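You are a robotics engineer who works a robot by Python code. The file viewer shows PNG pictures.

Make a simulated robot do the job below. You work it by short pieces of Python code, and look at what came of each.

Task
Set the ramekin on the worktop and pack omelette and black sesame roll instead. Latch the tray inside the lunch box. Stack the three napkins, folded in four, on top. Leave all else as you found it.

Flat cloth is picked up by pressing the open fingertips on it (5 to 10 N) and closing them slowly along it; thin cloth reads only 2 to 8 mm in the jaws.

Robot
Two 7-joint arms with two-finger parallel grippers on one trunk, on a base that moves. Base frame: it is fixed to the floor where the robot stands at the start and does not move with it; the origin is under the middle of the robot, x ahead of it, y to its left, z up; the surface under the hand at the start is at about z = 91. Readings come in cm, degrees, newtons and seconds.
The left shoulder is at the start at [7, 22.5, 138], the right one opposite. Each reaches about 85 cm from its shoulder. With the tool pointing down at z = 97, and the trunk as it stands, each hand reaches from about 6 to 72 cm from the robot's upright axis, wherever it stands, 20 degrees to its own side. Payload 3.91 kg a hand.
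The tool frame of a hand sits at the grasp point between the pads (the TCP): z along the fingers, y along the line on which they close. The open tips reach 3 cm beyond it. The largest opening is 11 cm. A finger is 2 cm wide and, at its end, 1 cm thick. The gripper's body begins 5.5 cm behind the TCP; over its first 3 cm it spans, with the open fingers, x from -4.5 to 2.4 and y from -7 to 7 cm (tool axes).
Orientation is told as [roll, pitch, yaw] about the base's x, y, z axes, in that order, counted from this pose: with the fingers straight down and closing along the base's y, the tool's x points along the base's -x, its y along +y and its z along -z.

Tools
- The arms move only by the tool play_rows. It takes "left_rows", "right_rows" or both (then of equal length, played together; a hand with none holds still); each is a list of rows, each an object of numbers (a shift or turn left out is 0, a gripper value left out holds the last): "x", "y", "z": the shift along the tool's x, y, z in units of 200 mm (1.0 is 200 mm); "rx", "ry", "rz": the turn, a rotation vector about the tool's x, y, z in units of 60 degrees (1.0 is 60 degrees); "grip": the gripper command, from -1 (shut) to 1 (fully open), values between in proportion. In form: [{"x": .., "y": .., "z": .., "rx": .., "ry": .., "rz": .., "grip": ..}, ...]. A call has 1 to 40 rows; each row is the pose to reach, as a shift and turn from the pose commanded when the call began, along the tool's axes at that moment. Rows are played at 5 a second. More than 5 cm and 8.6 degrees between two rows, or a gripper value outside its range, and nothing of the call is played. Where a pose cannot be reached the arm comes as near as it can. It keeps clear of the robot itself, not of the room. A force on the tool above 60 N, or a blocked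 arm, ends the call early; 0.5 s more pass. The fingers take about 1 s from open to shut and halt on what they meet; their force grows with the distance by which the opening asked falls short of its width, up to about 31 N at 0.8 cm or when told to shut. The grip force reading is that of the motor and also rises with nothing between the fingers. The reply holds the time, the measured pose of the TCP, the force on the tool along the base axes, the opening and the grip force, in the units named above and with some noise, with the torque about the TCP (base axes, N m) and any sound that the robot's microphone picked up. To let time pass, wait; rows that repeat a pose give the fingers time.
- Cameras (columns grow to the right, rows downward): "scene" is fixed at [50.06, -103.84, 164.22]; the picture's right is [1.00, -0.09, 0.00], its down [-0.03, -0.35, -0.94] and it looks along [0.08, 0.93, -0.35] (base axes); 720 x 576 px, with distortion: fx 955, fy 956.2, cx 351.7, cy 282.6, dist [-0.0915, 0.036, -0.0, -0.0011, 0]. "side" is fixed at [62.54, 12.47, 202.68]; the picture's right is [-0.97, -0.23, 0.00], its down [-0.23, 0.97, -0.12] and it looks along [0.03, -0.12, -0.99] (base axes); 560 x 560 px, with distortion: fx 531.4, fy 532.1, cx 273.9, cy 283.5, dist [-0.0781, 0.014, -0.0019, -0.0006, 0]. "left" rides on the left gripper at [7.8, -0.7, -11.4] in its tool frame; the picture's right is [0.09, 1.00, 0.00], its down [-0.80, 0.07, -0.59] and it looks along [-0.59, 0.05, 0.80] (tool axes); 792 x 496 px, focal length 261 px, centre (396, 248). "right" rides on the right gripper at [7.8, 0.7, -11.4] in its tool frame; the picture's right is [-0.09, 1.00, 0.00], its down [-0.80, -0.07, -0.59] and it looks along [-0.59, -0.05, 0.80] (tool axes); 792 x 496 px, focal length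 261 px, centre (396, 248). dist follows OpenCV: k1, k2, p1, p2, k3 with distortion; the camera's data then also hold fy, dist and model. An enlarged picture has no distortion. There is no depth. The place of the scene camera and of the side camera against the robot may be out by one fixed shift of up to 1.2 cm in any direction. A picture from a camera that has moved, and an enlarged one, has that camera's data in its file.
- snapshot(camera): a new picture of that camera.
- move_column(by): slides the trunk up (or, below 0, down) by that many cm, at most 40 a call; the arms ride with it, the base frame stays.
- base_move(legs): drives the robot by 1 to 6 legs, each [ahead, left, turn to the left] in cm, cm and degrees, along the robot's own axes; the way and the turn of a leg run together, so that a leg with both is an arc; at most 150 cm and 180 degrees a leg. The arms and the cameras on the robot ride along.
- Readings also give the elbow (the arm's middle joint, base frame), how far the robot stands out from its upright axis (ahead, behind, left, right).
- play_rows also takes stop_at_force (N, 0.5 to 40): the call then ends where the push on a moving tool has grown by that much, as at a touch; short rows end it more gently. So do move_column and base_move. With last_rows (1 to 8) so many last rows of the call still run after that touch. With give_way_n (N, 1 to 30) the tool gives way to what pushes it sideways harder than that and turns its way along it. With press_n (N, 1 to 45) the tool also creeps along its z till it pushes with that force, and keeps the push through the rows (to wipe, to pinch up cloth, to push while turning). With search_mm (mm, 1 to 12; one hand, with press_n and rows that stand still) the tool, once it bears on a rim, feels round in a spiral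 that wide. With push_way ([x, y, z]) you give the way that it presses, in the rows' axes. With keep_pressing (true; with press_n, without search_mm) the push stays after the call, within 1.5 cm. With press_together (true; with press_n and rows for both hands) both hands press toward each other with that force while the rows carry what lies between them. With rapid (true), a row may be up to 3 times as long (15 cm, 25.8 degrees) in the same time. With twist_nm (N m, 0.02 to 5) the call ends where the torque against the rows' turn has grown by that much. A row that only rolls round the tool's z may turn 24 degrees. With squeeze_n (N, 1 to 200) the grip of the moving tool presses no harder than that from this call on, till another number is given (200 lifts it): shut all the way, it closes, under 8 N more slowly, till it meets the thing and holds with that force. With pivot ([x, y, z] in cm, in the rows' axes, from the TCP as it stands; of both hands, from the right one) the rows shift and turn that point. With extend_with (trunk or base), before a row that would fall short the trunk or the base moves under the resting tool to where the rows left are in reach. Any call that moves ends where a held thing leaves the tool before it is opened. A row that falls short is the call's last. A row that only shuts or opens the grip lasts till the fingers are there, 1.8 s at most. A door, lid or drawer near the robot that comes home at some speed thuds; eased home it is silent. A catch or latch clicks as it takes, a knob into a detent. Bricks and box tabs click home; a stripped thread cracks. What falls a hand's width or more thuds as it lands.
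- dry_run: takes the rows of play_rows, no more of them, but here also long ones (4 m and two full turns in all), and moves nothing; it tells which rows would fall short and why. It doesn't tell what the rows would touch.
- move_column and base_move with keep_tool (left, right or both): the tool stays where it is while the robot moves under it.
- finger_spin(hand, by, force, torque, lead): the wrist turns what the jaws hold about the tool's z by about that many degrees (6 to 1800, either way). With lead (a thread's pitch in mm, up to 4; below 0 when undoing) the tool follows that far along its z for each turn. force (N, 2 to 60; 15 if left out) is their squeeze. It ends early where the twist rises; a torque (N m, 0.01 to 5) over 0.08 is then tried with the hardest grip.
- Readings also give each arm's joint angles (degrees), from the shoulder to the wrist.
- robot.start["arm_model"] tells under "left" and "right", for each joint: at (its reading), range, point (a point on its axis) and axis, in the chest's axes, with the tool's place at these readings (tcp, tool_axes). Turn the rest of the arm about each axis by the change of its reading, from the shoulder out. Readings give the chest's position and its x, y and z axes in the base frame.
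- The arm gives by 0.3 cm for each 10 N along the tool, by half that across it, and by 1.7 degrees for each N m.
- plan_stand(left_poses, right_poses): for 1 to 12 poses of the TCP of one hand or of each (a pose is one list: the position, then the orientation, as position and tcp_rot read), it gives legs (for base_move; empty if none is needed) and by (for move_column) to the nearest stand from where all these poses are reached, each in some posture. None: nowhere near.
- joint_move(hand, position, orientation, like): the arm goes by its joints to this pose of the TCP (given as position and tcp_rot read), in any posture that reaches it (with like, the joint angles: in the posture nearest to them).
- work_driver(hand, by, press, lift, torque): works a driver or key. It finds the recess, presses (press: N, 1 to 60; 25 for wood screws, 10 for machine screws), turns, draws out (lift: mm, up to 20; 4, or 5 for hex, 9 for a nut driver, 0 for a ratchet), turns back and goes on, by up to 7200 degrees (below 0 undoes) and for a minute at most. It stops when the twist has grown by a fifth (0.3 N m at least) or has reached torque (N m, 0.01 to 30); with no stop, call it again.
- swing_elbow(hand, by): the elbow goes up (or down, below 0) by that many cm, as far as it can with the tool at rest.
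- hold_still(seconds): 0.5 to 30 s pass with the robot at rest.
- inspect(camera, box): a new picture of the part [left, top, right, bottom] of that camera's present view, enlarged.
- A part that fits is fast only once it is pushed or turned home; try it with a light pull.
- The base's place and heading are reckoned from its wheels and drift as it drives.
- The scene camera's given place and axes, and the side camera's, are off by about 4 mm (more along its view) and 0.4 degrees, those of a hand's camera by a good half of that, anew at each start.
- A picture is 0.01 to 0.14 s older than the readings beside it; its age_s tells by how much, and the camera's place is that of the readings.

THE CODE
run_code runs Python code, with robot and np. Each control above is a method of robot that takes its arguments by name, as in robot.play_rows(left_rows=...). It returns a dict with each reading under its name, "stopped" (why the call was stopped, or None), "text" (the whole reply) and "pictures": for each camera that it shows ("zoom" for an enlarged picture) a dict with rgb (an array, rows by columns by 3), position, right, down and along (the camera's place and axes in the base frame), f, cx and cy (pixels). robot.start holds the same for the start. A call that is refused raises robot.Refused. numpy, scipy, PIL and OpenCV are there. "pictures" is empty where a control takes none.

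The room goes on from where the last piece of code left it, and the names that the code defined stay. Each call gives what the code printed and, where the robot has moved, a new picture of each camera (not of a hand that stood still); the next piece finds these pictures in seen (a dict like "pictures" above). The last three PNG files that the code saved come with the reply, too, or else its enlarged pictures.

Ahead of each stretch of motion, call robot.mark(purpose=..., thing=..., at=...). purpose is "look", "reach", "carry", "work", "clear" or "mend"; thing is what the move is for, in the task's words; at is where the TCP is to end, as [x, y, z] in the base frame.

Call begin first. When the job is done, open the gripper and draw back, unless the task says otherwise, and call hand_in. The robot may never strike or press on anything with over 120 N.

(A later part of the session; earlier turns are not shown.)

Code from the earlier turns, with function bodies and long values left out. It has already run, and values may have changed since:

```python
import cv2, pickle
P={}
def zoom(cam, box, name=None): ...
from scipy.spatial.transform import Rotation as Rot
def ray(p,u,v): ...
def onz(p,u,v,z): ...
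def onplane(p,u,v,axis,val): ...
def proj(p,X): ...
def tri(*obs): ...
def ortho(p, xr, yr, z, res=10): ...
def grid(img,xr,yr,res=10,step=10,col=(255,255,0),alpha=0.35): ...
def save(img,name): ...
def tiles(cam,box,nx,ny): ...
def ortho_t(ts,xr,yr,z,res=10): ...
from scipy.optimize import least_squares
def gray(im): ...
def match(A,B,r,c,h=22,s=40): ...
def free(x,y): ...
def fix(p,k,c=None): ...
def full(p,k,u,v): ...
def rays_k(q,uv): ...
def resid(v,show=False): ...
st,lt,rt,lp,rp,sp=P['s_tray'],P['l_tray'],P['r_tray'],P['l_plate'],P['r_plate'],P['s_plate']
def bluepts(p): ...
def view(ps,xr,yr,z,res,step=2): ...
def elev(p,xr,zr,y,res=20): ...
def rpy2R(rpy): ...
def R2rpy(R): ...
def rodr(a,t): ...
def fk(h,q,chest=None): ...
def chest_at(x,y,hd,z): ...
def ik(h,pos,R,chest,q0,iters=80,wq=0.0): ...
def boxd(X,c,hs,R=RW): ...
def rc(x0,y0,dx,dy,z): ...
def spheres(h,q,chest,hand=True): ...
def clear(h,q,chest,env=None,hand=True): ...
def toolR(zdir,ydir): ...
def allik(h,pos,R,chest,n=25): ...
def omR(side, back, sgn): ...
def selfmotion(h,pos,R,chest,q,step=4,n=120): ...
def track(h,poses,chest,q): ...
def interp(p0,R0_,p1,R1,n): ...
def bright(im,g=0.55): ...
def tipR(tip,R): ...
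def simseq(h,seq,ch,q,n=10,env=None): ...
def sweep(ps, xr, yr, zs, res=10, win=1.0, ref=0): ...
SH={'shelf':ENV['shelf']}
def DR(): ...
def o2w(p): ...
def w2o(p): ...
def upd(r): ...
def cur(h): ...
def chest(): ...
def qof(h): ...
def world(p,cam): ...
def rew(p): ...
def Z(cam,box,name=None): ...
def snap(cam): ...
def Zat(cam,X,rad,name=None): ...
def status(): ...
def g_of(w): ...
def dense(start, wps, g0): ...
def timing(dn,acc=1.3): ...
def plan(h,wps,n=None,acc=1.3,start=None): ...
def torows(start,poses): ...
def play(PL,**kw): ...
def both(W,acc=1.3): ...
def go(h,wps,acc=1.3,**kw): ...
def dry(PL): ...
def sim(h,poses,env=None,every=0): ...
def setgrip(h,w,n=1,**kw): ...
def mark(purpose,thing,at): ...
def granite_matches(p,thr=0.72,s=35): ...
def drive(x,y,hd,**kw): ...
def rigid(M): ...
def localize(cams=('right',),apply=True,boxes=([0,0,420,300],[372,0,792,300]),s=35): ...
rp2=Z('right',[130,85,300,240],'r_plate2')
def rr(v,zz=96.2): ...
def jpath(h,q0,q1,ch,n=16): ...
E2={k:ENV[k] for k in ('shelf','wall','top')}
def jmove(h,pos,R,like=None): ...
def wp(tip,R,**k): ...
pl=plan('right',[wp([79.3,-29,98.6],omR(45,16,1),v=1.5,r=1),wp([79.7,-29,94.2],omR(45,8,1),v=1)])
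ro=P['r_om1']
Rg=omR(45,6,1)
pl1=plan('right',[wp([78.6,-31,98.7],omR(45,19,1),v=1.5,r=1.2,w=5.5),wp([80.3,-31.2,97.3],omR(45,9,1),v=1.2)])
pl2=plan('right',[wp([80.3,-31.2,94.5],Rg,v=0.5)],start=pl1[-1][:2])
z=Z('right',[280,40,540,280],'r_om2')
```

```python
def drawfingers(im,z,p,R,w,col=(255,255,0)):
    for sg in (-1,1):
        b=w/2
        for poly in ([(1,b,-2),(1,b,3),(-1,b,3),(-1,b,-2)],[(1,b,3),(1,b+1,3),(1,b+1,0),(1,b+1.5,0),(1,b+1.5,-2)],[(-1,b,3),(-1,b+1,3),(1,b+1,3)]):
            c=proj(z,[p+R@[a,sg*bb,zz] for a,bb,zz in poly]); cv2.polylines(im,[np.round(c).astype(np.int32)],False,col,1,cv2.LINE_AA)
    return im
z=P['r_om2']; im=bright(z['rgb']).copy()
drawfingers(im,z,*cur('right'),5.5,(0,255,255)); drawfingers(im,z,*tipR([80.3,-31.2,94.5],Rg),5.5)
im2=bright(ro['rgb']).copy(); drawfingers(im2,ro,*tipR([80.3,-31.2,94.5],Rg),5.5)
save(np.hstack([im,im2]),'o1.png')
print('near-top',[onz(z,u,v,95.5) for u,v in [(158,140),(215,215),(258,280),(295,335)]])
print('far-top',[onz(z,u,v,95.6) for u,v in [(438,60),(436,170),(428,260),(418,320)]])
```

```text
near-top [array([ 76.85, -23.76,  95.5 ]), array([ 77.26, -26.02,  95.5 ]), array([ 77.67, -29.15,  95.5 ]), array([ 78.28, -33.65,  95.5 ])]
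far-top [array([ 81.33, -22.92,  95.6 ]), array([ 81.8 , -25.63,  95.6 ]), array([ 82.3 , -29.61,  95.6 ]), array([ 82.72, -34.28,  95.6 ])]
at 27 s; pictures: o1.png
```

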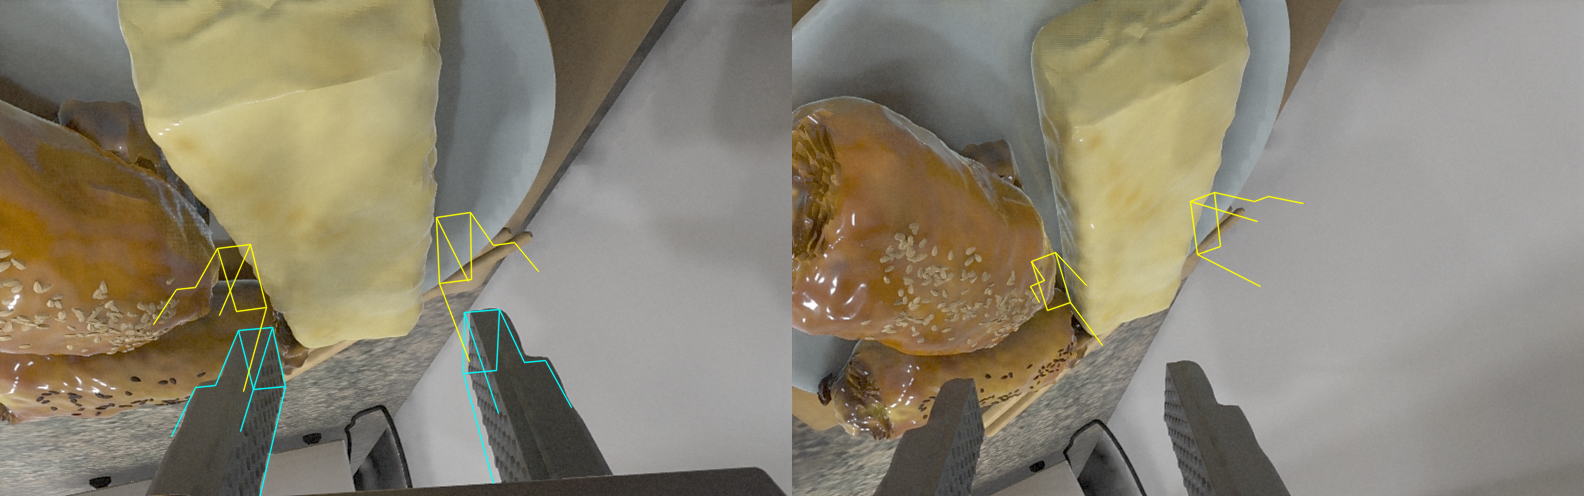

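```python
r=go('right',[wp([80.3,-31.3,94.55],Rg,v=0.5)],stop_at_force=8); status()
p,R=cur('right'); print('tip',p+R[:,2]*3)
if (p+R[:,2]*3)[2]<95.0:
    mark('carry','omelette',[51,-37.5,94.5])
    setgrip('right',0,squeeze_n=8); status()
z=Z('right',[200,60,560,290],'r_om3'); save(bright(z['rgb']),'o1.png')
```

```text
right joints allow a turn about the tool's z of: [90.0, -320.0]
left pos [ 23.13  25.87 145.18] rpy [ 0.1  0.1 37.3] w 11.0 ff 0.0 F [1.5, 1.8, 2.4] q [168, 17, -137, 95, -84, 69, 138] elb [ -7.  21. 166.]
right pos [ 79.91 -29.15  96.71] rpy [  8.5 -44.5 -88.9] w 5.52 ff 0.0 F [0.0, 0.3, 1.6] q [46, 36, -28, 31, -10, -84, 124] elb [ 44. -27. 122.]
base [-0.4, -12.02, 37.1] chest z 137.91 t 28.5 stopped None
tip [ 80.39 -31.22  94.59]
right joints allow a turn about the tool's z of: [90.0, -320.0]
left pos [ 23.12  25.9  145.17] rpy [ 0.1  0.1 37.3] w 11.0 ff 0.0 F [1.3, 1.8, 2.3] q [168, 17, -137, 95, -84, 69, 138] elb [ -7.  21. 166.]
right pos [ 79.84 -29.16  96.65] rpy [  8.6 -44.7 -89.4] w 3.85 ff 5.2 F [-0.9, 0.0, 2.9] q [46, 35, -29, 31, -10, -84, 124] elb [ 44. -27. 122.]
base [-0.4, -12.02, 37.1] chest z 137.91 t 30.3 stopped None
at 30 s; pictures: scene, right, side, o1.png
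```

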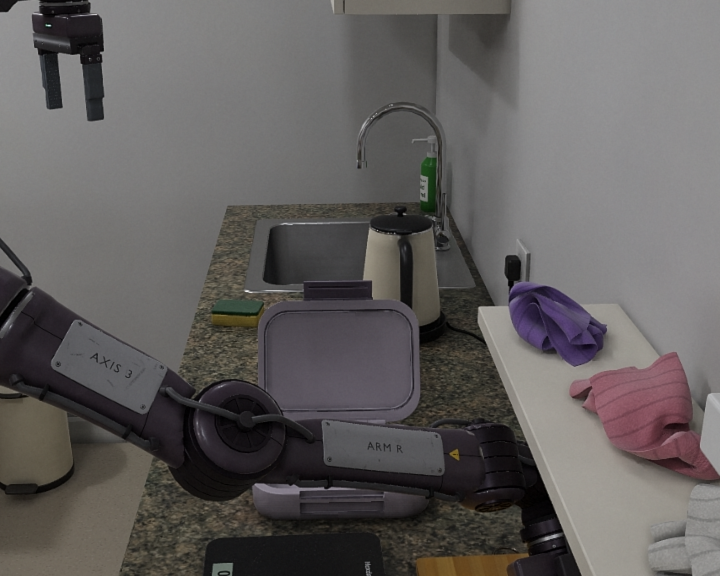

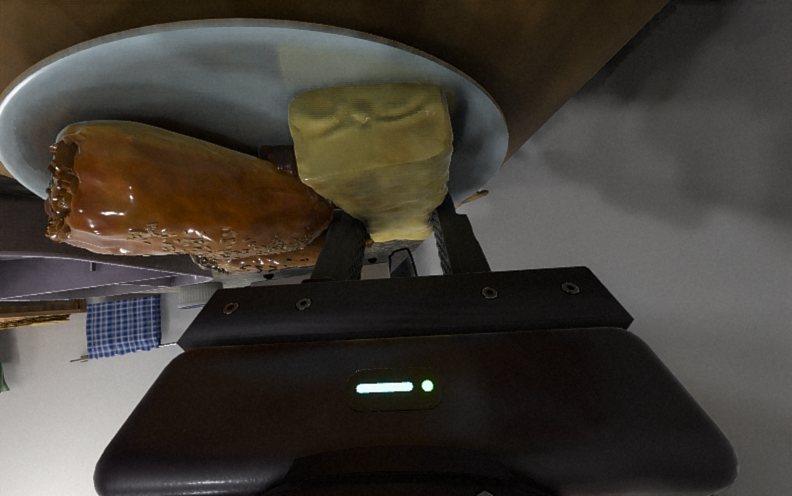

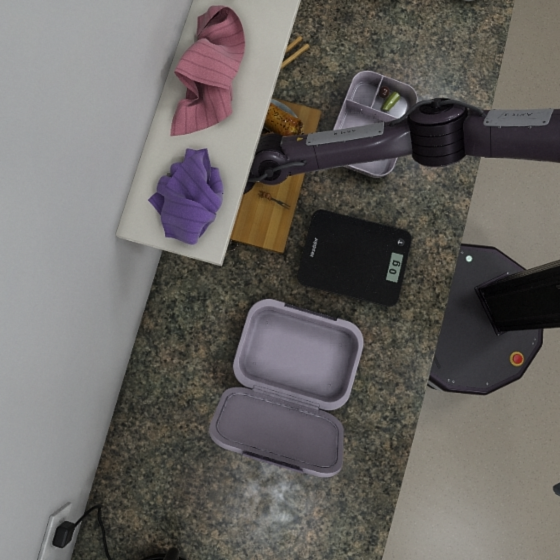

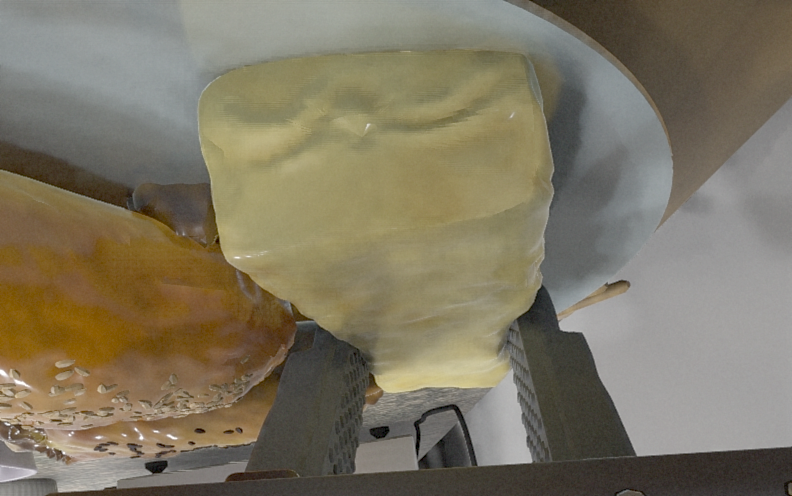

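```python
tO=np.array([52.3,-41.67,0]); ta=np.array([np.cos(np.radians(-7.6)),np.sin(np.radians(-7.6)),0]); tb=np.array([-ta[1],ta[0],0])
def TP(a,b,z): return tO+a*ta+b*tb+[0,0,z]
Rpl=rodr([0,0,1],np.radians(75.6))@omR(45,3,1)
pl=plan('right',[wp([80.4,-31.2,96.5],omR(45,8,1),v=1,r=0.8),wp([79.6,-31,98.4],omR(45,20,1),v=1.2,r=1,a=5),wp([76.5,-31,100],omR(45,26,1),v=1.5,r=1.5,a=5),
   wp([66,-32,101],rodr([0,0,1],np.radians(10))@omR(45,18,1),v=2.5,r=5),wp(TP(2.2,3.9,100.5),Rpl,v=3,r=2.5,a=6),wp(TP(2.2,3.9,97.3),Rpl,v=1.5)],acc=0.8)
dry({'right':pl}); sim('right',pl,E2,3)
play({'right':pl},squeeze_n=5); status()
```

```text
dry: every row is in reach
0 [ 79.8 -29.2  97.4] [ 45.  36. -28.  34. -10. -85. 124.] 0.0 (1.4, 'shelf', 'j5')
3 [ 78.9 -29.  100. ] [ 32.  42. -23.  56.  -8. -89. 131.] 0.0 (1.4, 'shelf', 'j6')
6 [ 74.8 -29.1 101.9] [ 17.  47. -16.  77.  -5. -93. 137.] 0.0 (1.8, 'shelf', 'j6')
9 [ 67.6 -29.9 102.7] [ -3.  48.  -2.  97.  -7. -98. 131.] 0.0 (7.3, 'shelf', 'body')
12 [ 62.  -31.9 102.9] [-28.  48.  13. 114. -11. -89. 123.] 0.0 (11.3, 'shelf', 'body')
15 [ 58.9 -34.  102.8] [-52.  51.  26. 123. -13. -74. 119.] 0.0 (11.9, 'top', 'cam')
18 [ 55.8 -36.  102.7] [-66.  40.  34. 128.  -1. -56.  91.] 0.0 (12.0, 'top', 'cam')
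21 [ 52.9 -37.9 101.4] [-66.  23.  41. 128. -13. -38.  71.] 0.0 (11.1, 'top', 'cam')
sim right 24 rows; end q [-65.  23.  38. 126.  -9. -37.  68.] maxerr 0.02 clear (0.9, 'shelf', 'j5', 1)
right joints allow a turn about the tool's z of: [100.0, -130.0]|stopped in row 10 (right hand): the held thing left the tool; the commanded pose is now the measured one
STOPPED stopped in row 10 (right hand): the held thing left the tool; the commanded pose is now the measured one
left pos [ 23.1   25.86 145.18] rpy [ 0.1  0.1 37.3] w 11.0 ff 0.1 F [1.0, 1.6, 0.5] q [168, 17, -137, 95, -84, 69, 139] elb [ -7.  21. 166.]
right pos [ 68.35 -29.83 102.66] rpy [ 28.4 -41.4 -95.8] w 2.18 ff 0.3 F [-0.3, -0.1, -1.8] q [-1, 47, -1, 95, -14, -97, 138] elb [ 33. -42. 117.]
base [-0.4, -12.02, 37.1] chest z 137.95 t 33.2 stopped stopped in row 10 (right hand): the held thing left the tool; the commanded pose is now the measured one
at 33 s; pictures: scene, right, side
```

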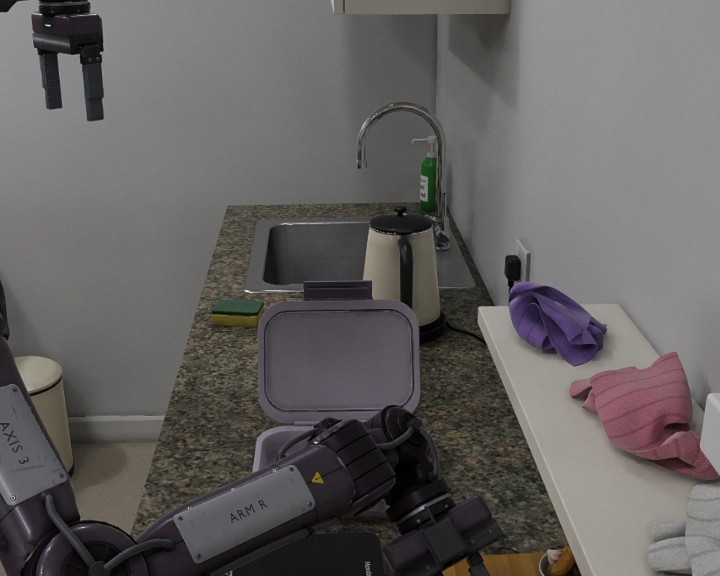

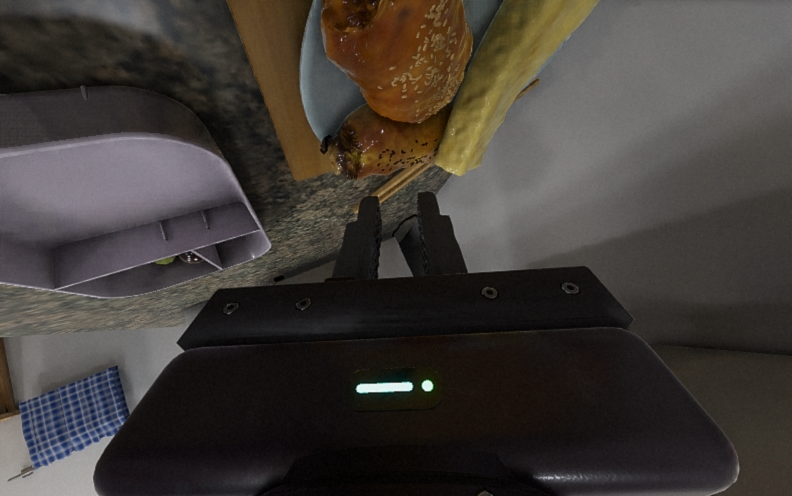

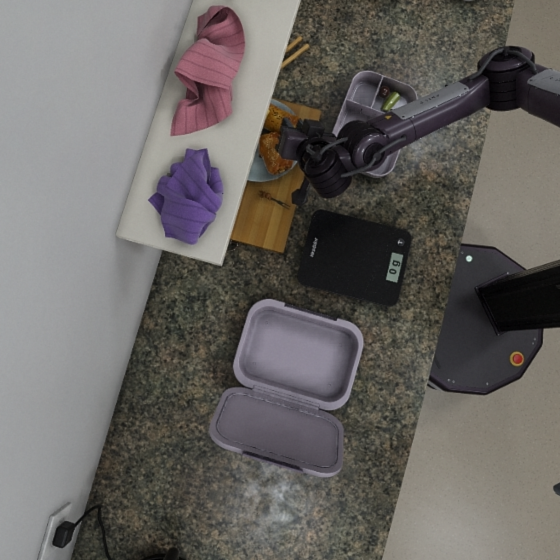

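```python
z=Z('right',[300,0,620,200],'r_om4'); save(bright(z['rgb'],0.7),'o1.png')
z2=Z('left',[0,40,170,215],'l_om4'); z3=Z('side',[230,85,330,195],'s_om4')
save(np.hstack([view([z2],(64,88),(-42,-16),96.5,26,1),view([z3],(64,88),(-42,-16),96.5,26,1)]),'o2.png')
```

```text
at 34 s; pictures: o1.png, o2.png
```

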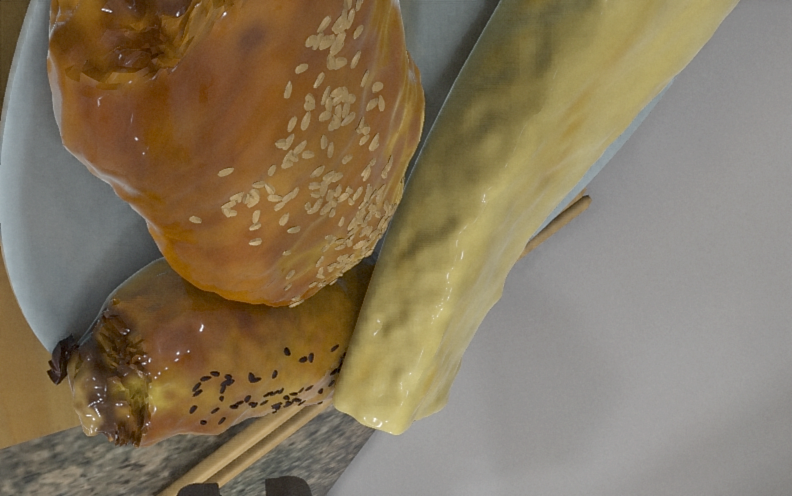

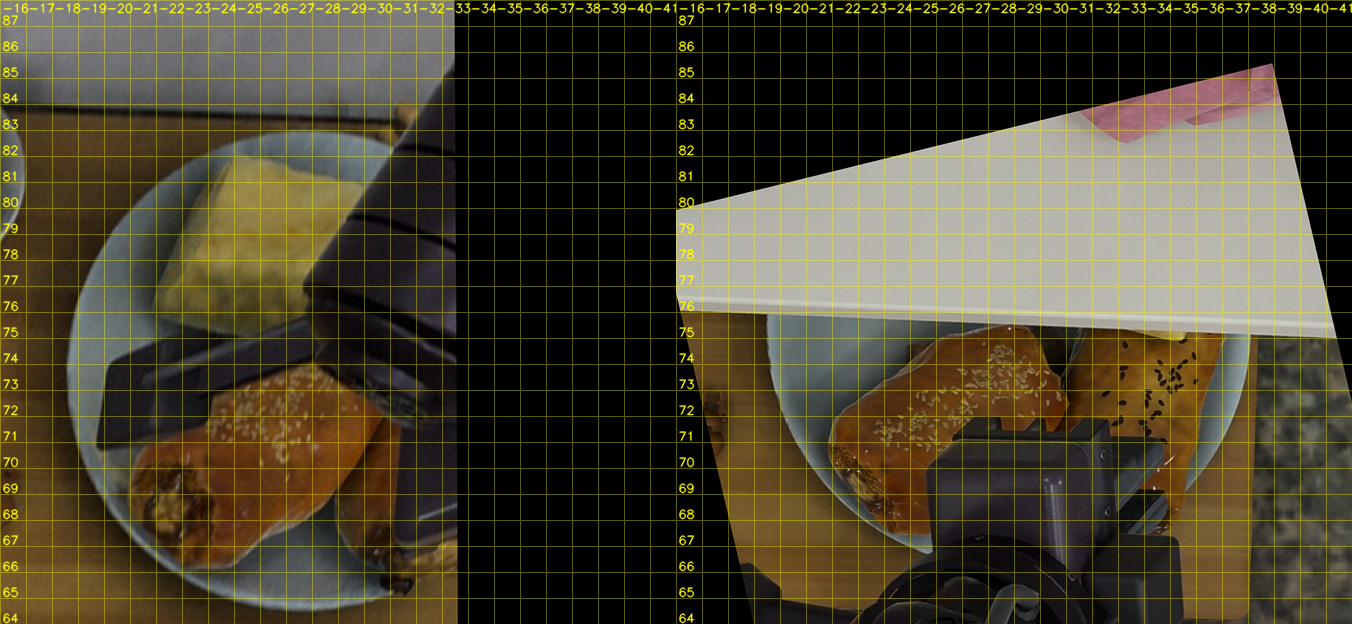

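```python
z=P['r_om4']; z2=P['l_om4']; z3=P['s_om4']
s_c=proj(z3,[75.05,-34.55,96.5])[0]
print('end near-bottom corner',tri((z,335,407),(z3,*s_c)))
print(z['position'])
for nm,(u,v) in {'end near-bottom':(335,407),'end near-top':(398,434),'end far-top':(447,403)}.items(): print(nm,[onplane(z,u,v,1,y) for y in (-33,-34,-35)])
for zz in (93.3,95,96):
    print(zz,[onz(z2,*proj(z2,[x,y,96.5])[0],zz) for x,y in [(76.3,-21.0),(77.8,-22.4),(82,-24.0),(81.2,-23.0),(75.2,-24.5)]])
zz2=Z('left',[10,95,100,175],'l_om5'); save(bright(zz2['rgb'],0.8),'o1.png')
H,Sc=sweep([z,zz2],(72,86),(-38,-20),np.arange(92.5,101,0.1),20,1.2)
print('    ',' '.join(f'{y:4d}' for y in range(-21,-37,-1)))
for x in range(84,72,-1):
    print(f'{x:4d}',' '.join((f'{H[int((86-x)*20),int((-20-y)*20)]:4.1f}' if Sc[int((86-x)*20),int((-20-y)*20)]>0.55 else '   .') for y in range(-21,-37,-1)))
```

```text
end near-bottom corner (array([ 74.86, -34.14,  97.55]), array([0.09, 0.09]))
[ 64.83 -16.9  105.18]
end near-bottom [array([ 74.1 , -33.  ,  98.09]), array([ 74.68, -34.  ,  97.65]), array([ 75.25, -35.  ,  97.21])]
end near-top [array([ 75.52, -33.  ,  99.51]), array([ 76.18, -34.  ,  99.16]), array([ 76.85, -35.  ,  98.81])]
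end far-top [array([ 77.49, -33.  ,  99.13]), array([ 78.27, -34.  ,  98.75]), array([ 79.06, -35.  ,  98.38])]
93.3 [array([ 79.43, -23.22,  93.3 ]), array([ 81.01, -24.69,  93.3 ]), array([ 85.44, -26.38,  93.3 ]), array([ 84.59, -25.32,  93.3 ]), array([ 78.27, -26.9 ,  93.3 ])]
95 [array([ 77.77, -22.04,  95.  ]), array([ 79.31, -23.47,  95.  ]), array([ 83.61, -25.11,  95.  ]), array([ 82.79, -24.09,  95.  ]), array([ 76.64, -25.63,  95.  ])]
96 [array([ 76.79, -21.35,  96.  ]), array([ 78.3 , -22.76,  96.  ]), array([ 82.54, -24.37,  96.  ]), array([ 81.73, -23.36,  96.  ]), array([ 75.68, -24.88,  96.  ])]
      -21  -22  -23  -24  -25  -26  -27  -28  -29  -30  -31  -32  -33  -34  -35  -36
  84    .    .    .    .    .    .    . 93.0    .    .    .    .    .    .    .    .
  83    .    .    .    .    . 94.9 94.3    .    .    .    .    .    .    .    .    .
  82    .    .    .    .    . 95.5 95.6 92.5    .    .    .    .    .    .    .    .
  81    .    .    .    .    . 95.7    .    .    .    .    .    .    .    .    .    .
  80    .    .    .    . 96.8    . 95.8    .    .    .    .    .    .    .    .    .
  79    .    .    . 98.3    . 95.8 95.8    .    .    .    .    .    .    .    .    .
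  78    .    .    .    . 96.5 95.8    . 94.9    .    .    .    .    .    .    .    .
  77    .    .    .    .    .    .    .    .    .    .    .    .    .    .    .    .
  76    .    .    .    .    .    .    .    .    .    .    .    .    .    .    .    .
  75    .    .    .    .    .    .    .    .    .    .    .    .    .    .    .    .
  74    .    .    .    . 100.9    .    .    . 98.2    .    .    .    .    .    .    .
  73    .    .    .    .    .    . 96.0 96.2    .    .    .    .    .    .    .    .
at 34 s; pictures: o1.png
```

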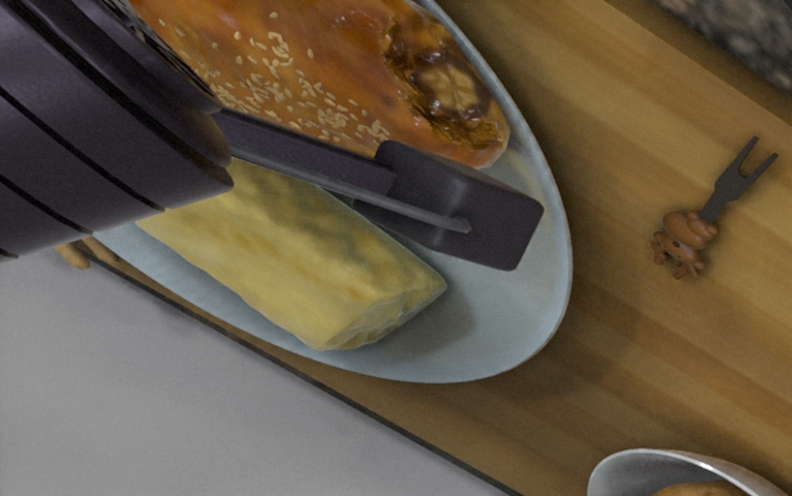

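```python
def sil_res(c,Rm,hs,rad,obs):
    out=[]
    for p,pts in obs:
        for u,v in pts:
            o,d=ray(p,u,v); t0=(c-o)@d; X=o+d*(t0+np.linspace(-9,9,181))[:,None]
            out.append((boxd(X,c,np.array(hs)-rad,Rm)-rad).min())
    return np.array(out)
def drawbox(im,p,c,Rm,hs,col=(255,0,0)):
    import itertools
    V=np.array(list(itertools.product((-1,1),repeat=3)))*hs; uv=proj(p,c+V@Rm.T)
    for i in range(8):
        for j in range(i):
            if bin(i^j).count('1')==1: cv2.line(im,tuple(np.round(uv[i]).astype(int)),tuple(np.round(uv[j]).astype(int)),col,1,cv2.LINE_AA)
    return im
obs=[(z,[(500,0),(460,70),(430,135),(368,285),(350,345),(336,395),(340,411),(370,426),(398,434),(420,420),(445,405),(452,385),(475,335),(502,295),(520,257),(560,200),(620,135),(680,72),(738,0)]),
     (zz2,[(135,222),(200,270),(260,312),(315,348),(350,346),(400,322),(445,290),(440,275),(400,245),(350,205),(320,185)]),(z3,[s_c])]
def mk(v): return v[:3], Rot.from_euler('ZYX',v[3:6],degrees=True).as_matrix()
hs=[6.1,2.32,1.3]
for roll0 in (0,25,-25,60):
    s=least_squares(lambda v: sil_res(*mk(v),hs,0.6,obs),[79.2,-29.3,96.5,70,20,roll0],diff_step=1e-3); print(s.x,np.abs(s.fun).mean().round(3))
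    if roll0==0 or s.cost<bs.cost: bs=s
c,Rm=mk(bs.x); print(c,Rm)
save(np.hstack([drawbox(bright(p['rgb'],0.8).copy(),p,c,Rm,hs) for p in (z,zz2)]),'o1.png')
```

```text
[ 79.08 -30.16  95.56  69.4   15.98   6.42] 0.207
[ 79.08 -30.15  95.57  69.39  15.97   6.53] 0.208
[ 79.09 -30.16  95.56  69.39  15.97   6.5 ] 0.207
[ 78.86 -29.96  95.34  68.48  12.18  66.19] 0.225
[ 79.09 -30.16  95.56] [[ 0.34 -0.92  0.2 ]
 [ 0.9   0.38  0.22]
 [-0.28  0.11  0.96]]
at 34 s; pictures: o1.png
```

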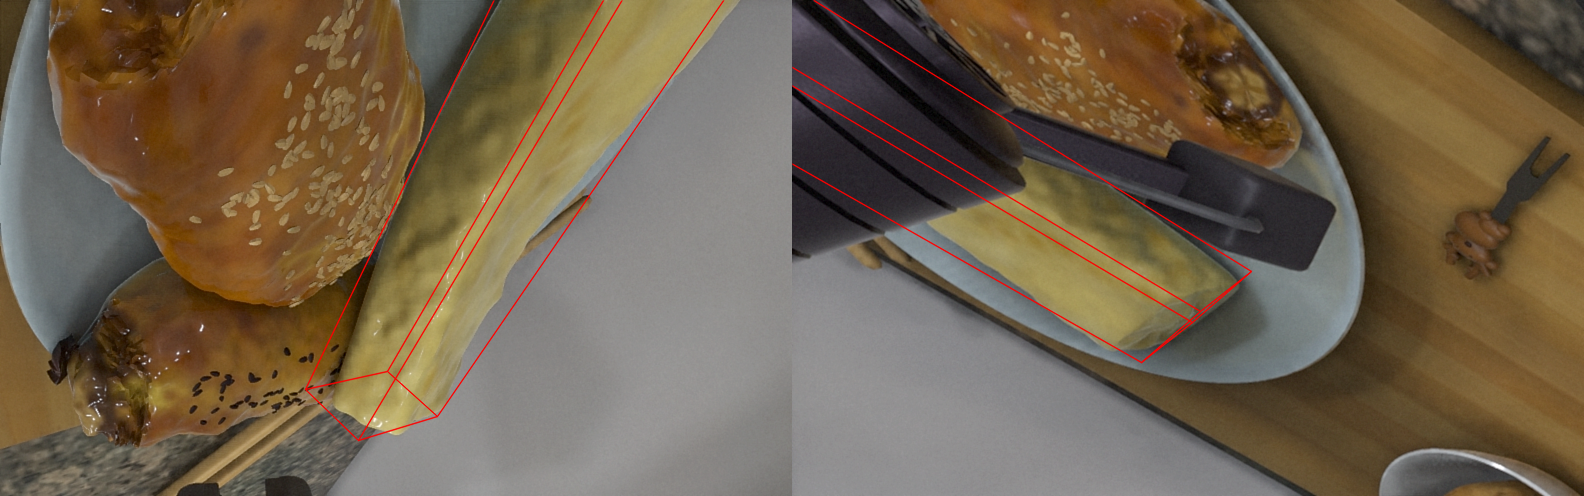

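```python
def leanR(dirdeg,lean,back=0):
    # wrist leans toward dirdeg by lean, camera on the low side; back: extra tilt about the lean direction
    d=np.array([np.cos(np.radians(dirdeg)),np.sin(np.radians(dirdeg)),0]); y=np.array([d[1],-d[0],0])
    R=toolR([0,0,-1],y); assert R[:,0]@d>0.99
    R=rodr(np.cross([0,0,1],d),np.radians(lean))@R
    return rodr(d,np.radians(back))@R
print(R2rpy(leanR(96.8,45)),R2rpy(omR(45,0,1)))
Rn=leanR(249,36)
pl=plan('right',[wp([62,-30,103],leanR(150,35),r=3,w=6.5),wp([64,-32,103],leanR(200,33),r=3),wp([70,-32,101.8],leanR(238,38),w=6.0)])
dry({'right':pl}); q=sim('right',pl,E2,3)
ch=chest()
for nm,G in (('hover',tipR([77.5,-31.5,99],leanR(249,42))),('grasp',tipR([79.4,-28.9,94.6],leanR(249,38)))):
    q,e=ik('right',*G,ch,q); print(nm,q.round(),e,clear('right',q,ch,E2))
    for s in selfmotion('right',*G,ch,q)[::6]: print('    ',s.round(),fk('right',s,ch)[2][3].round(),clear('right',s,ch,SH))
```

```text
[  0.  -45.  -83.2] [ -0.  -45.  -83.2]
dry: every row is in reach
0 [ 68.1 -29.8 102.8] [ -2.  47.  -0.  96. -15. -97. 136.] 0.0 (7.1, 'shelf', 'body')
3 [ 65.4 -29.6 103.7] [-12.  42.  12. 106. -23. -93. 122.] 0.0 (8.1, 'shelf', 'body')
6 [ 62.2 -29.3 104.9] [-16.  28.  27. 116. -37. -89. 100.] 0.0 (10.6, 'shelf', 'body')
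9 [ 60.9 -29.9 105.5] [-11.  12.  43. 119. -53. -83.  74.] 0.0 (11.8, 'shelf', 'box')
12 [ 61.8 -31.4 105.5] [ 12.  -0.  69. 113. -84. -82.  50.] 0.0 (11.2, 'shelf', 'box')
15 [ 63.4 -32.7 105.3] [  48.   -3.  101.  104.  -83. -103.  -10.] 0.0 (9.2, 'shelf', 'box')
18 [ 67.  -33.3 104.6] [  56.    9.  107.   87.  -79. -114.  -35.] 0.0 (6.5, 'shelf', 'box')
21 [ 69.  -33.6 104.2] [  54.   14.  105.   76.  -71. -115.  -48.] 0.0 (4.2, 'shelf', 'j6')
sim right 22 rows; end q [  54.   14.  105.   76.  -71. -115.  -48.] maxerr 0.02 clear (4.2, 'shelf', 'j6', 21)
hover [ 41.  36.  84.  32. -60. -88. -51.] 0.00441675741001099 (-0.8, 'shelf', 'j6')
     [ 44.  56.  45.   3. -72. -51. -33.] [ 44. -39. 128.] (-0.5, 'shelf', 'j6')
     [ 39.  50.  62.  13. -72. -63. -34.] [ 43. -37. 125.] (-0.5, 'shelf', 'j6')
     [ 39.  43.  76.  22. -69. -77. -40.] [ 43. -35. 122.] (-0.6, 'shelf', 'j6')
     [ 41.  36.  84.  32. -60. -88. -51.] [ 43. -32. 121.] (-0.8, 'shelf', 'j6')
     [ 43.  30.  87.  42. -46. -94. -65.] [ 43. -29. 120.] (-0.9, 'shelf', 'j6')
     [ 45.  27.  85.  48. -29. -96. -80.] [ 43. -26. 120.] (-1.0, 'shelf', 'j6')
     [ 45.  25.  82.  51. -11. -97. -95.] [ 43. -25. 120.] (-1.1, 'shelf', 'j6')
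     [  46.   24.   78.   51.    7.  -97. -110.] [ 43. -25. 120.] (-1.0, 'shelf', 'j6')
     [  47.   26.   74.   49.   25.  -96. -125.] [ 43. -25. 120.] (-0.8, 'shelf', 'j6')
     [  49.   29.   71.   43.   42.  -95. -141.] [ 44. -26. 122.] (-2.0, 'shelf', 'fore')
     [  54.   33.   72.   34.   57.  -90. -155.] [ 45. -28. 124.] (-3.9, 'shelf', 'fore')
     [  59.   39.   77.   24.   67.  -80. -167.] [ 46. -30. 127.] (-5.1, 'shelf', 'fore')
grasp [ 40.  38.  70.  23. -45. -75. -59.] 0.009735729990445906 (2.6, 'shelf', 'j6')
     [ 45.  49.  53.   3. -51. -60. -51.] [ 44. -36. 126.] (2.4, 'shelf', 'j5')
     [ 41.  42.  65.  17. -49. -70. -54.] [ 43. -34. 122.] (2.7, 'shelf', 'j6')
     [ 41.  34.  73.  28. -39. -79. -66.] [ 43. -31. 120.] (2.6, 'shelf', 'j6')
     [ 42.  29.  76.  36. -23. -84. -81.] [ 43. -28. 120.] (2.5, 'shelf', 'j6')
     [ 44.  27.  75.  39.  -6. -86. -96.] [ 43. -27. 120.] (2.5, 'shelf', 'j6')
     [  47.   27.   74.   38.   12.  -86. -112.] [ 43. -26. 121.] (1.1, 'shelf', 'j5')
     [  50.   29.   74.   34.   29.  -83. -128.] [ 44. -26. 122.] (-0.7, 'shelf', 'j5')
     [  55.   33.   76.   25.   43.  -77. -142.] [ 46. -28. 125.] (-2.5, 'shelf', 'j5')
     [  60.   40.   83.   12.   51.  -66. -152.] [ 46. -31. 127.] (-3.4, 'shelf', 'j5')
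at 34 s; pictures: scene, right, side
```

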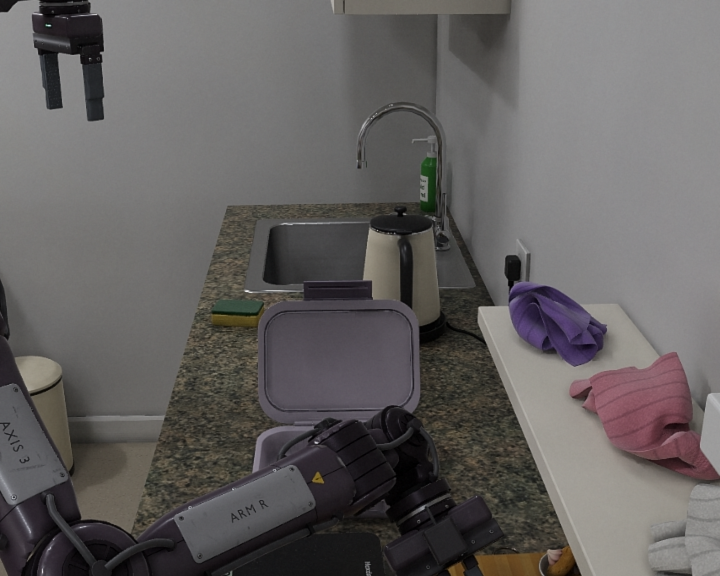

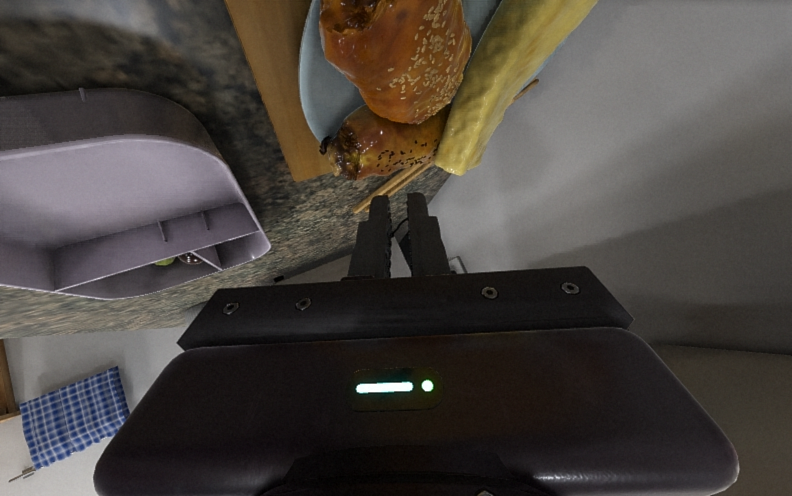

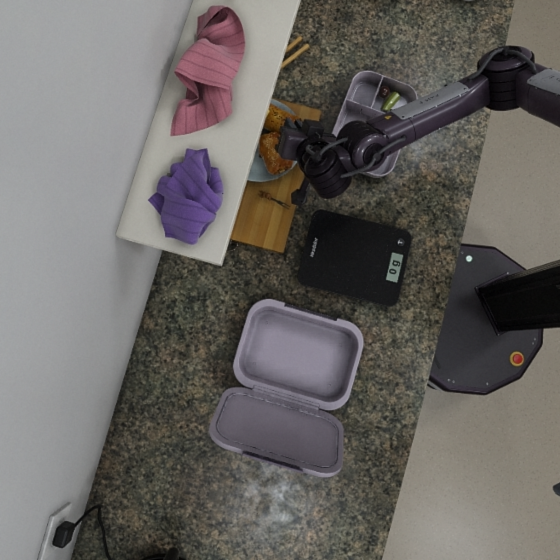

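```python
mark('mend','omelette',tipR([79.4,-28.9,94.6],leanR(249,42))[0])
pl=plan('right',[wp([63,-32,102.5],leanR(150,38),r=3,w=6.5),wp([66,-38,101],leanR(205,42),r=4),wp([73.2,-41.5,99.3],leanR(247,49),w=6.2,v=3)])
dry({'right':pl}); q=sim('right',pl,None,3)
pl2=plan('right',[wp([77.9,-32,97.8],leanR(249,48),v=1.5,r=1),wp([79.4,-28.9,94.6],leanR(249,42),v=1)],start=pl[-1][:2]); dry({'right':pl+pl2}); sim('right',pl+pl2,E2)
```

```text
dry: every row is in reach
0 [ 68.1 -29.9 102.7] [ -2.  47.  -0.  96. -15. -97. 136.] 0.0 (6.3, 'food', 'cam')
3 [ 65.8 -30.3 103.5] [-13.  44.  12. 106. -23. -92. 123.] 0.0 (8.2, 'shelf', 'body')
6 [ 62.9 -30.8 104.4] [-20.  33.  27. 115. -36. -86. 105.] 0.0 (10.6, 'shelf', 'body')
9 [ 62.  -32.6 104.5] [-25.  27.  40. 118. -50. -70.  88.] 0.0 (11.8, 'shelf', 'box')
12 [ 63.1 -35.7 103.9] [-36.  31.  49. 113. -51. -43.  73.] 0.0 (10.8, 'tray', 'cam')
15 [ 64.6 -38.7 103.2] [-39.  37.  55. 100. -56. -19.  55.] 0.0 (9.7, 'tray', 'cam')
18 [ 68.2 -41.2 102.3] [-35.  52.  50.  74. -62.   7.  33.] 0.0 (7.2, 'shelf', 'j6')
21 [ 71.9 -43.3 101.4] [ -2.  78. -15.  40. -53.  51.  23.] 0.0 (2.1, 'shelf', 'j6')
sim right 23 rows; end q [  7.  80. -33.  39. -42.  59.  31.] maxerr 0.02 clear (1.7, 'shelf', 'j6', 22)
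dry: every row is in reach
sim right 36 rows; end q [ 54.  63. -81.  27. -40.  50.  38.] maxerr 0.02 clear (-2.4, 'shelf', 'j5', 33)
at 34 s; pictures: scene, side
```

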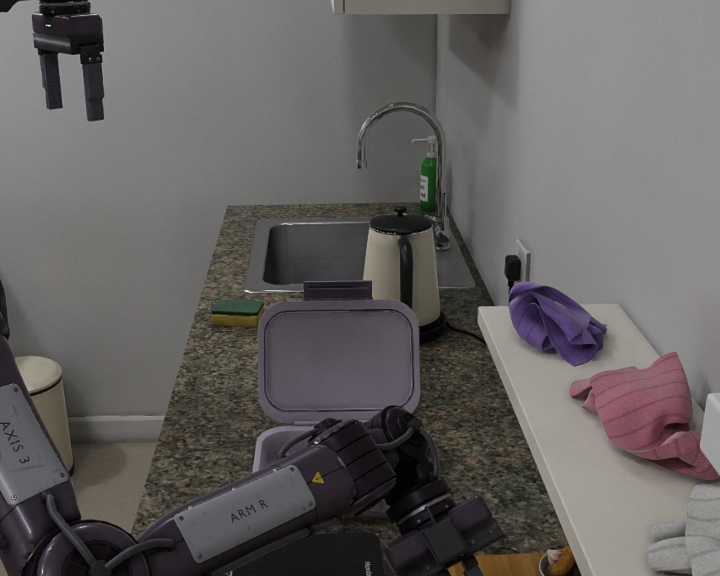

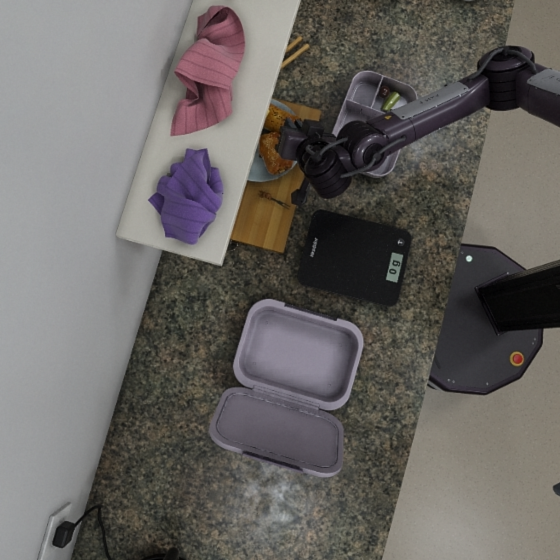

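```python
for l1,l2,l3 in [(30,25,38),(25,15,35),(32,30,38)]:
    pl=plan('right',[wp([64,-31,101.5],leanR(150,l1),r=3,w=6.5),wp([65,-34,100.5],leanR(215,l2),r=3),wp([68,-38,100],leanR(243,l3),r=3),wp([73.2,-41.5,99.3],leanR(247,49),w=6.2,v=3)])
    pl2=plan('right',[wp([77.9,-32,97.8],leanR(249,48),v=1.5,r=1),wp([79.4,-28.9,94.6],leanR(249,42),v=1)],start=pl[-1][:2])
    print(l1,l2,l3); sim('right',pl,None,4); sim('right',pl+pl2,E2); dry({'right':pl+pl2})
```

```text
30 25 38
0 [ 68.2 -29.8 102.7] [ -2.  47.  -0.  96. -15. -97. 136.] 0.0 (6.4, 'food', 'cam')
4 [ 65.6 -30.  103.4] [-12.  36.  19. 106. -29. -90. 114.] 0.0 (8.3, 'shelf', 'body')
8 [ 63.  -30.4 104. ] [ -6.  15.  41. 112. -51. -89.  80.] 0.0 (10.0, 'shelf', 'box')
12 [ 63.3 -32.3 103.7] [ 13.   2.  66. 107. -76. -88.  45.] 0.0 (10.1, 'shelf', 'box')
16 [ 63.9 -34.3 103.3] [  43.    2.   96.   96.  -83. -108.   -7.] 0.0 (9.0, 'shelf', 'box')
20 [ 66.4 -38.5 102.6] [  49.   17.  105.   78.  -64. -115.  -55.] 0.0 (6.8, 'shelf', 'j6')
24 [ 72.3 -43.6 101.3] [  39.   41.  107.   35.  -49. -102.  -72.] 0.0 (2.3, 'shelf', 'j6')
sim right 25 rows; end q [  39.   41.  107.   35.  -49. -102.  -72.] maxerr 0.02 clear (2.3, 'shelf', 'j6', 24)
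sim right 38 rows; end q [ 41.  34.  79.  28. -37. -81. -70.] maxerr 0.02 clear (1.5, 'shelf', 'j6', 28)
dry: every row is in reach
25 15 35
0 [ 68.2 -29.8 102.7] [ -2.  46.   0.  96. -15. -97. 136.] 0.0 (6.4, 'food', 'cam')
4 [ 65.7 -30.1 103.4] [-10.  33.  22. 106. -30. -91. 110.] 0.0 (7.9, 'shelf', 'body')
8 [ 63.2 -30.5 104.1] [  2.   9.  46. 109. -52. -95.  71.] 0.0 (9.2, 'shelf', 'box')
12 [ 63.6 -32.3 103.8] [  20.    1.   68.  104.  -66. -100.   31.] 0.0 (8.8, 'shelf', 'box')
16 [ 64.3 -34.3 103.4] [  37.    4.   84.   93.  -72. -112.   -7.] 0.0 (7.1, 'shelf', 'j6')
20 [ 66.6 -38.4 102.7] [  47.   16.  101.   78.  -64. -115.  -51.] 0.0 (5.5, 'shelf', 'j6')
24 [ 72.3 -43.6 101.3] [  38.   42.  107.   34.  -50. -102.  -71.] 0.0 (2.3, 'shelf', 'j6')
sim right 25 rows; end q [  38.   42.  107.   34.  -50. -102.  -71.] maxerr 0.02 clear (2.3, 'shelf', 'j6', 24)
sim right 38 rows; end q [ 41.  34.  79.  28. -38. -81. -70.] maxerr 0.02 clear (1.5, 'shelf', 'j6', 28)
dry: every row is in reach
32 30 38
0 [ 68.1 -29.8 102.7] [ -2.  47.  -0.  96. -15. -97. 136.] 0.0 (6.4, 'food', 'cam')
4 [ 65.4 -30.  103.4] [-13.  37.  19. 107. -29. -90. 114.] 0.0 (8.5, 'shelf', 'body')
8 [ 62.8 -30.5 104. ] [ -9.  17.  40. 113. -52. -86.  81.] 0.0 (10.4, 'shelf', 'box')
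12 [ 63.2 -32.6 103.6] [  5.   9.  62. 106. -84. -76.  58.] 0.0 (10.6, 'shelf', 'box')
16 [ 63.9 -34.9 103.1] [  48.    4.  104.   95.  -83. -108.  -19.] 0.0 (9.5, 'shelf', 'box')
20 [ 67.6 -39.8 102.3] [  48.   22.  107.   70.  -60. -115.  -63.] 0.0 (5.5, 'shelf', 'j6')
sim right 24 rows; end q [  38.   42.  107.   35.  -49. -102.  -72.] maxerr 0.02 clear (2.3, 'shelf', 'j6', 23)
sim right 37 rows; end q [ 41.  34.  79.  28. -38. -81. -70.] maxerr 0.02 clear (1.5, 'shelf', 'j6', 27)
dry: every row is in reach
at 34 s; pictures: scene, side
```

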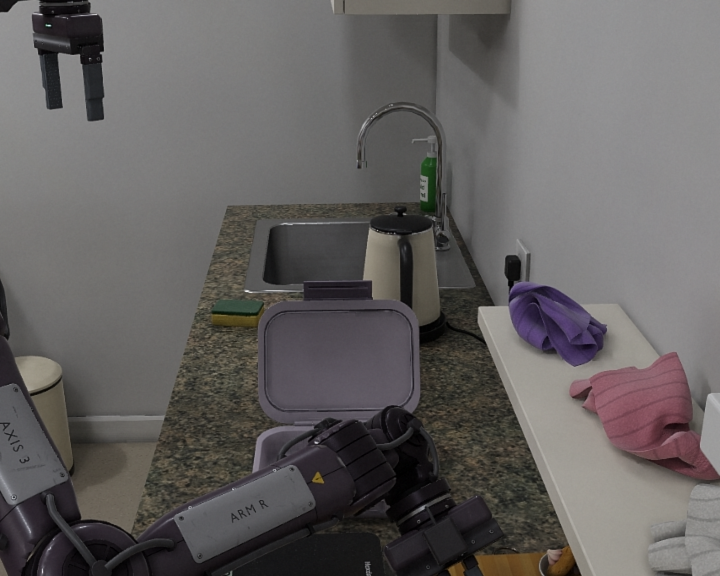

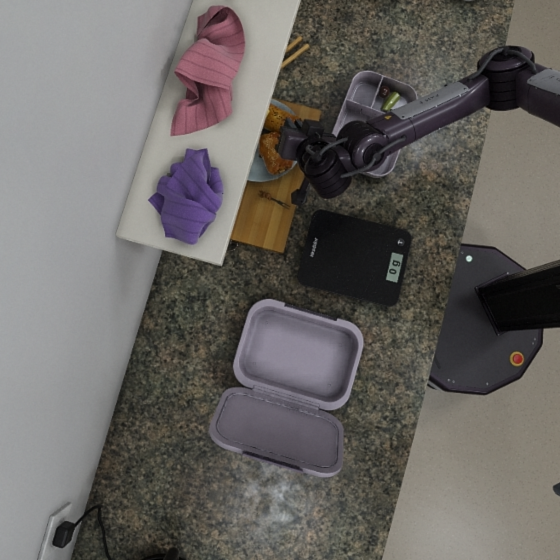

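```python
pl=plan('right',[wp([64,-31,101.5],leanR(150,25),r=3,w=6.5),wp([65,-34,100.5],leanR(215,15),r=3),wp([68,-38,100],leanR(243,35),r=3),wp([73,-41.5,99.4],leanR(247,48),w=6.2,v=3)])
play({'right':pl}); status(); print(clear('right',qof('right'),chest()))
z5=Zat('right',[78,-30,96],7,'r_om6'); save(drawbox(bright(z5['rgb'],0.75).copy(),z5,c,Rm,hs),'o1.png')
z6=Z('left',[0,60,130,180],'l_om6'); save(drawbox(bright(z6['rgb'],0.75).copy(),z6,c,Rm,hs),'o2.png')
```

```text
right joints allow a turn about the tool's z of: [90.0, -120.0]
left pos [ 23.13  25.92 145.15] rpy [ 0.1  0.1 37.3] w 11.0 ff 0.1 F [0.7, 1.0, -0.2] q [168, 17, -137, 95, -84, 69, 138] elb [ -7.  21. 166.]
right pos [ 72.19 -43.53 101.4 ] rpy [  0.3 -47.8  66.8] w 6.23 ff 0.1 F [-0.9, 0.3, -1.0] q [42, 34, 97, 49, -14, -105, -102] elb [ 42. -30. 120.]
base [-0.4, -12.02, 37.1] chest z 137.95 t 41.3 stopped None
(1.4, 'shelf', 'j6')
at 41 s; pictures: scene, right, side, o1.png, o2.png
```

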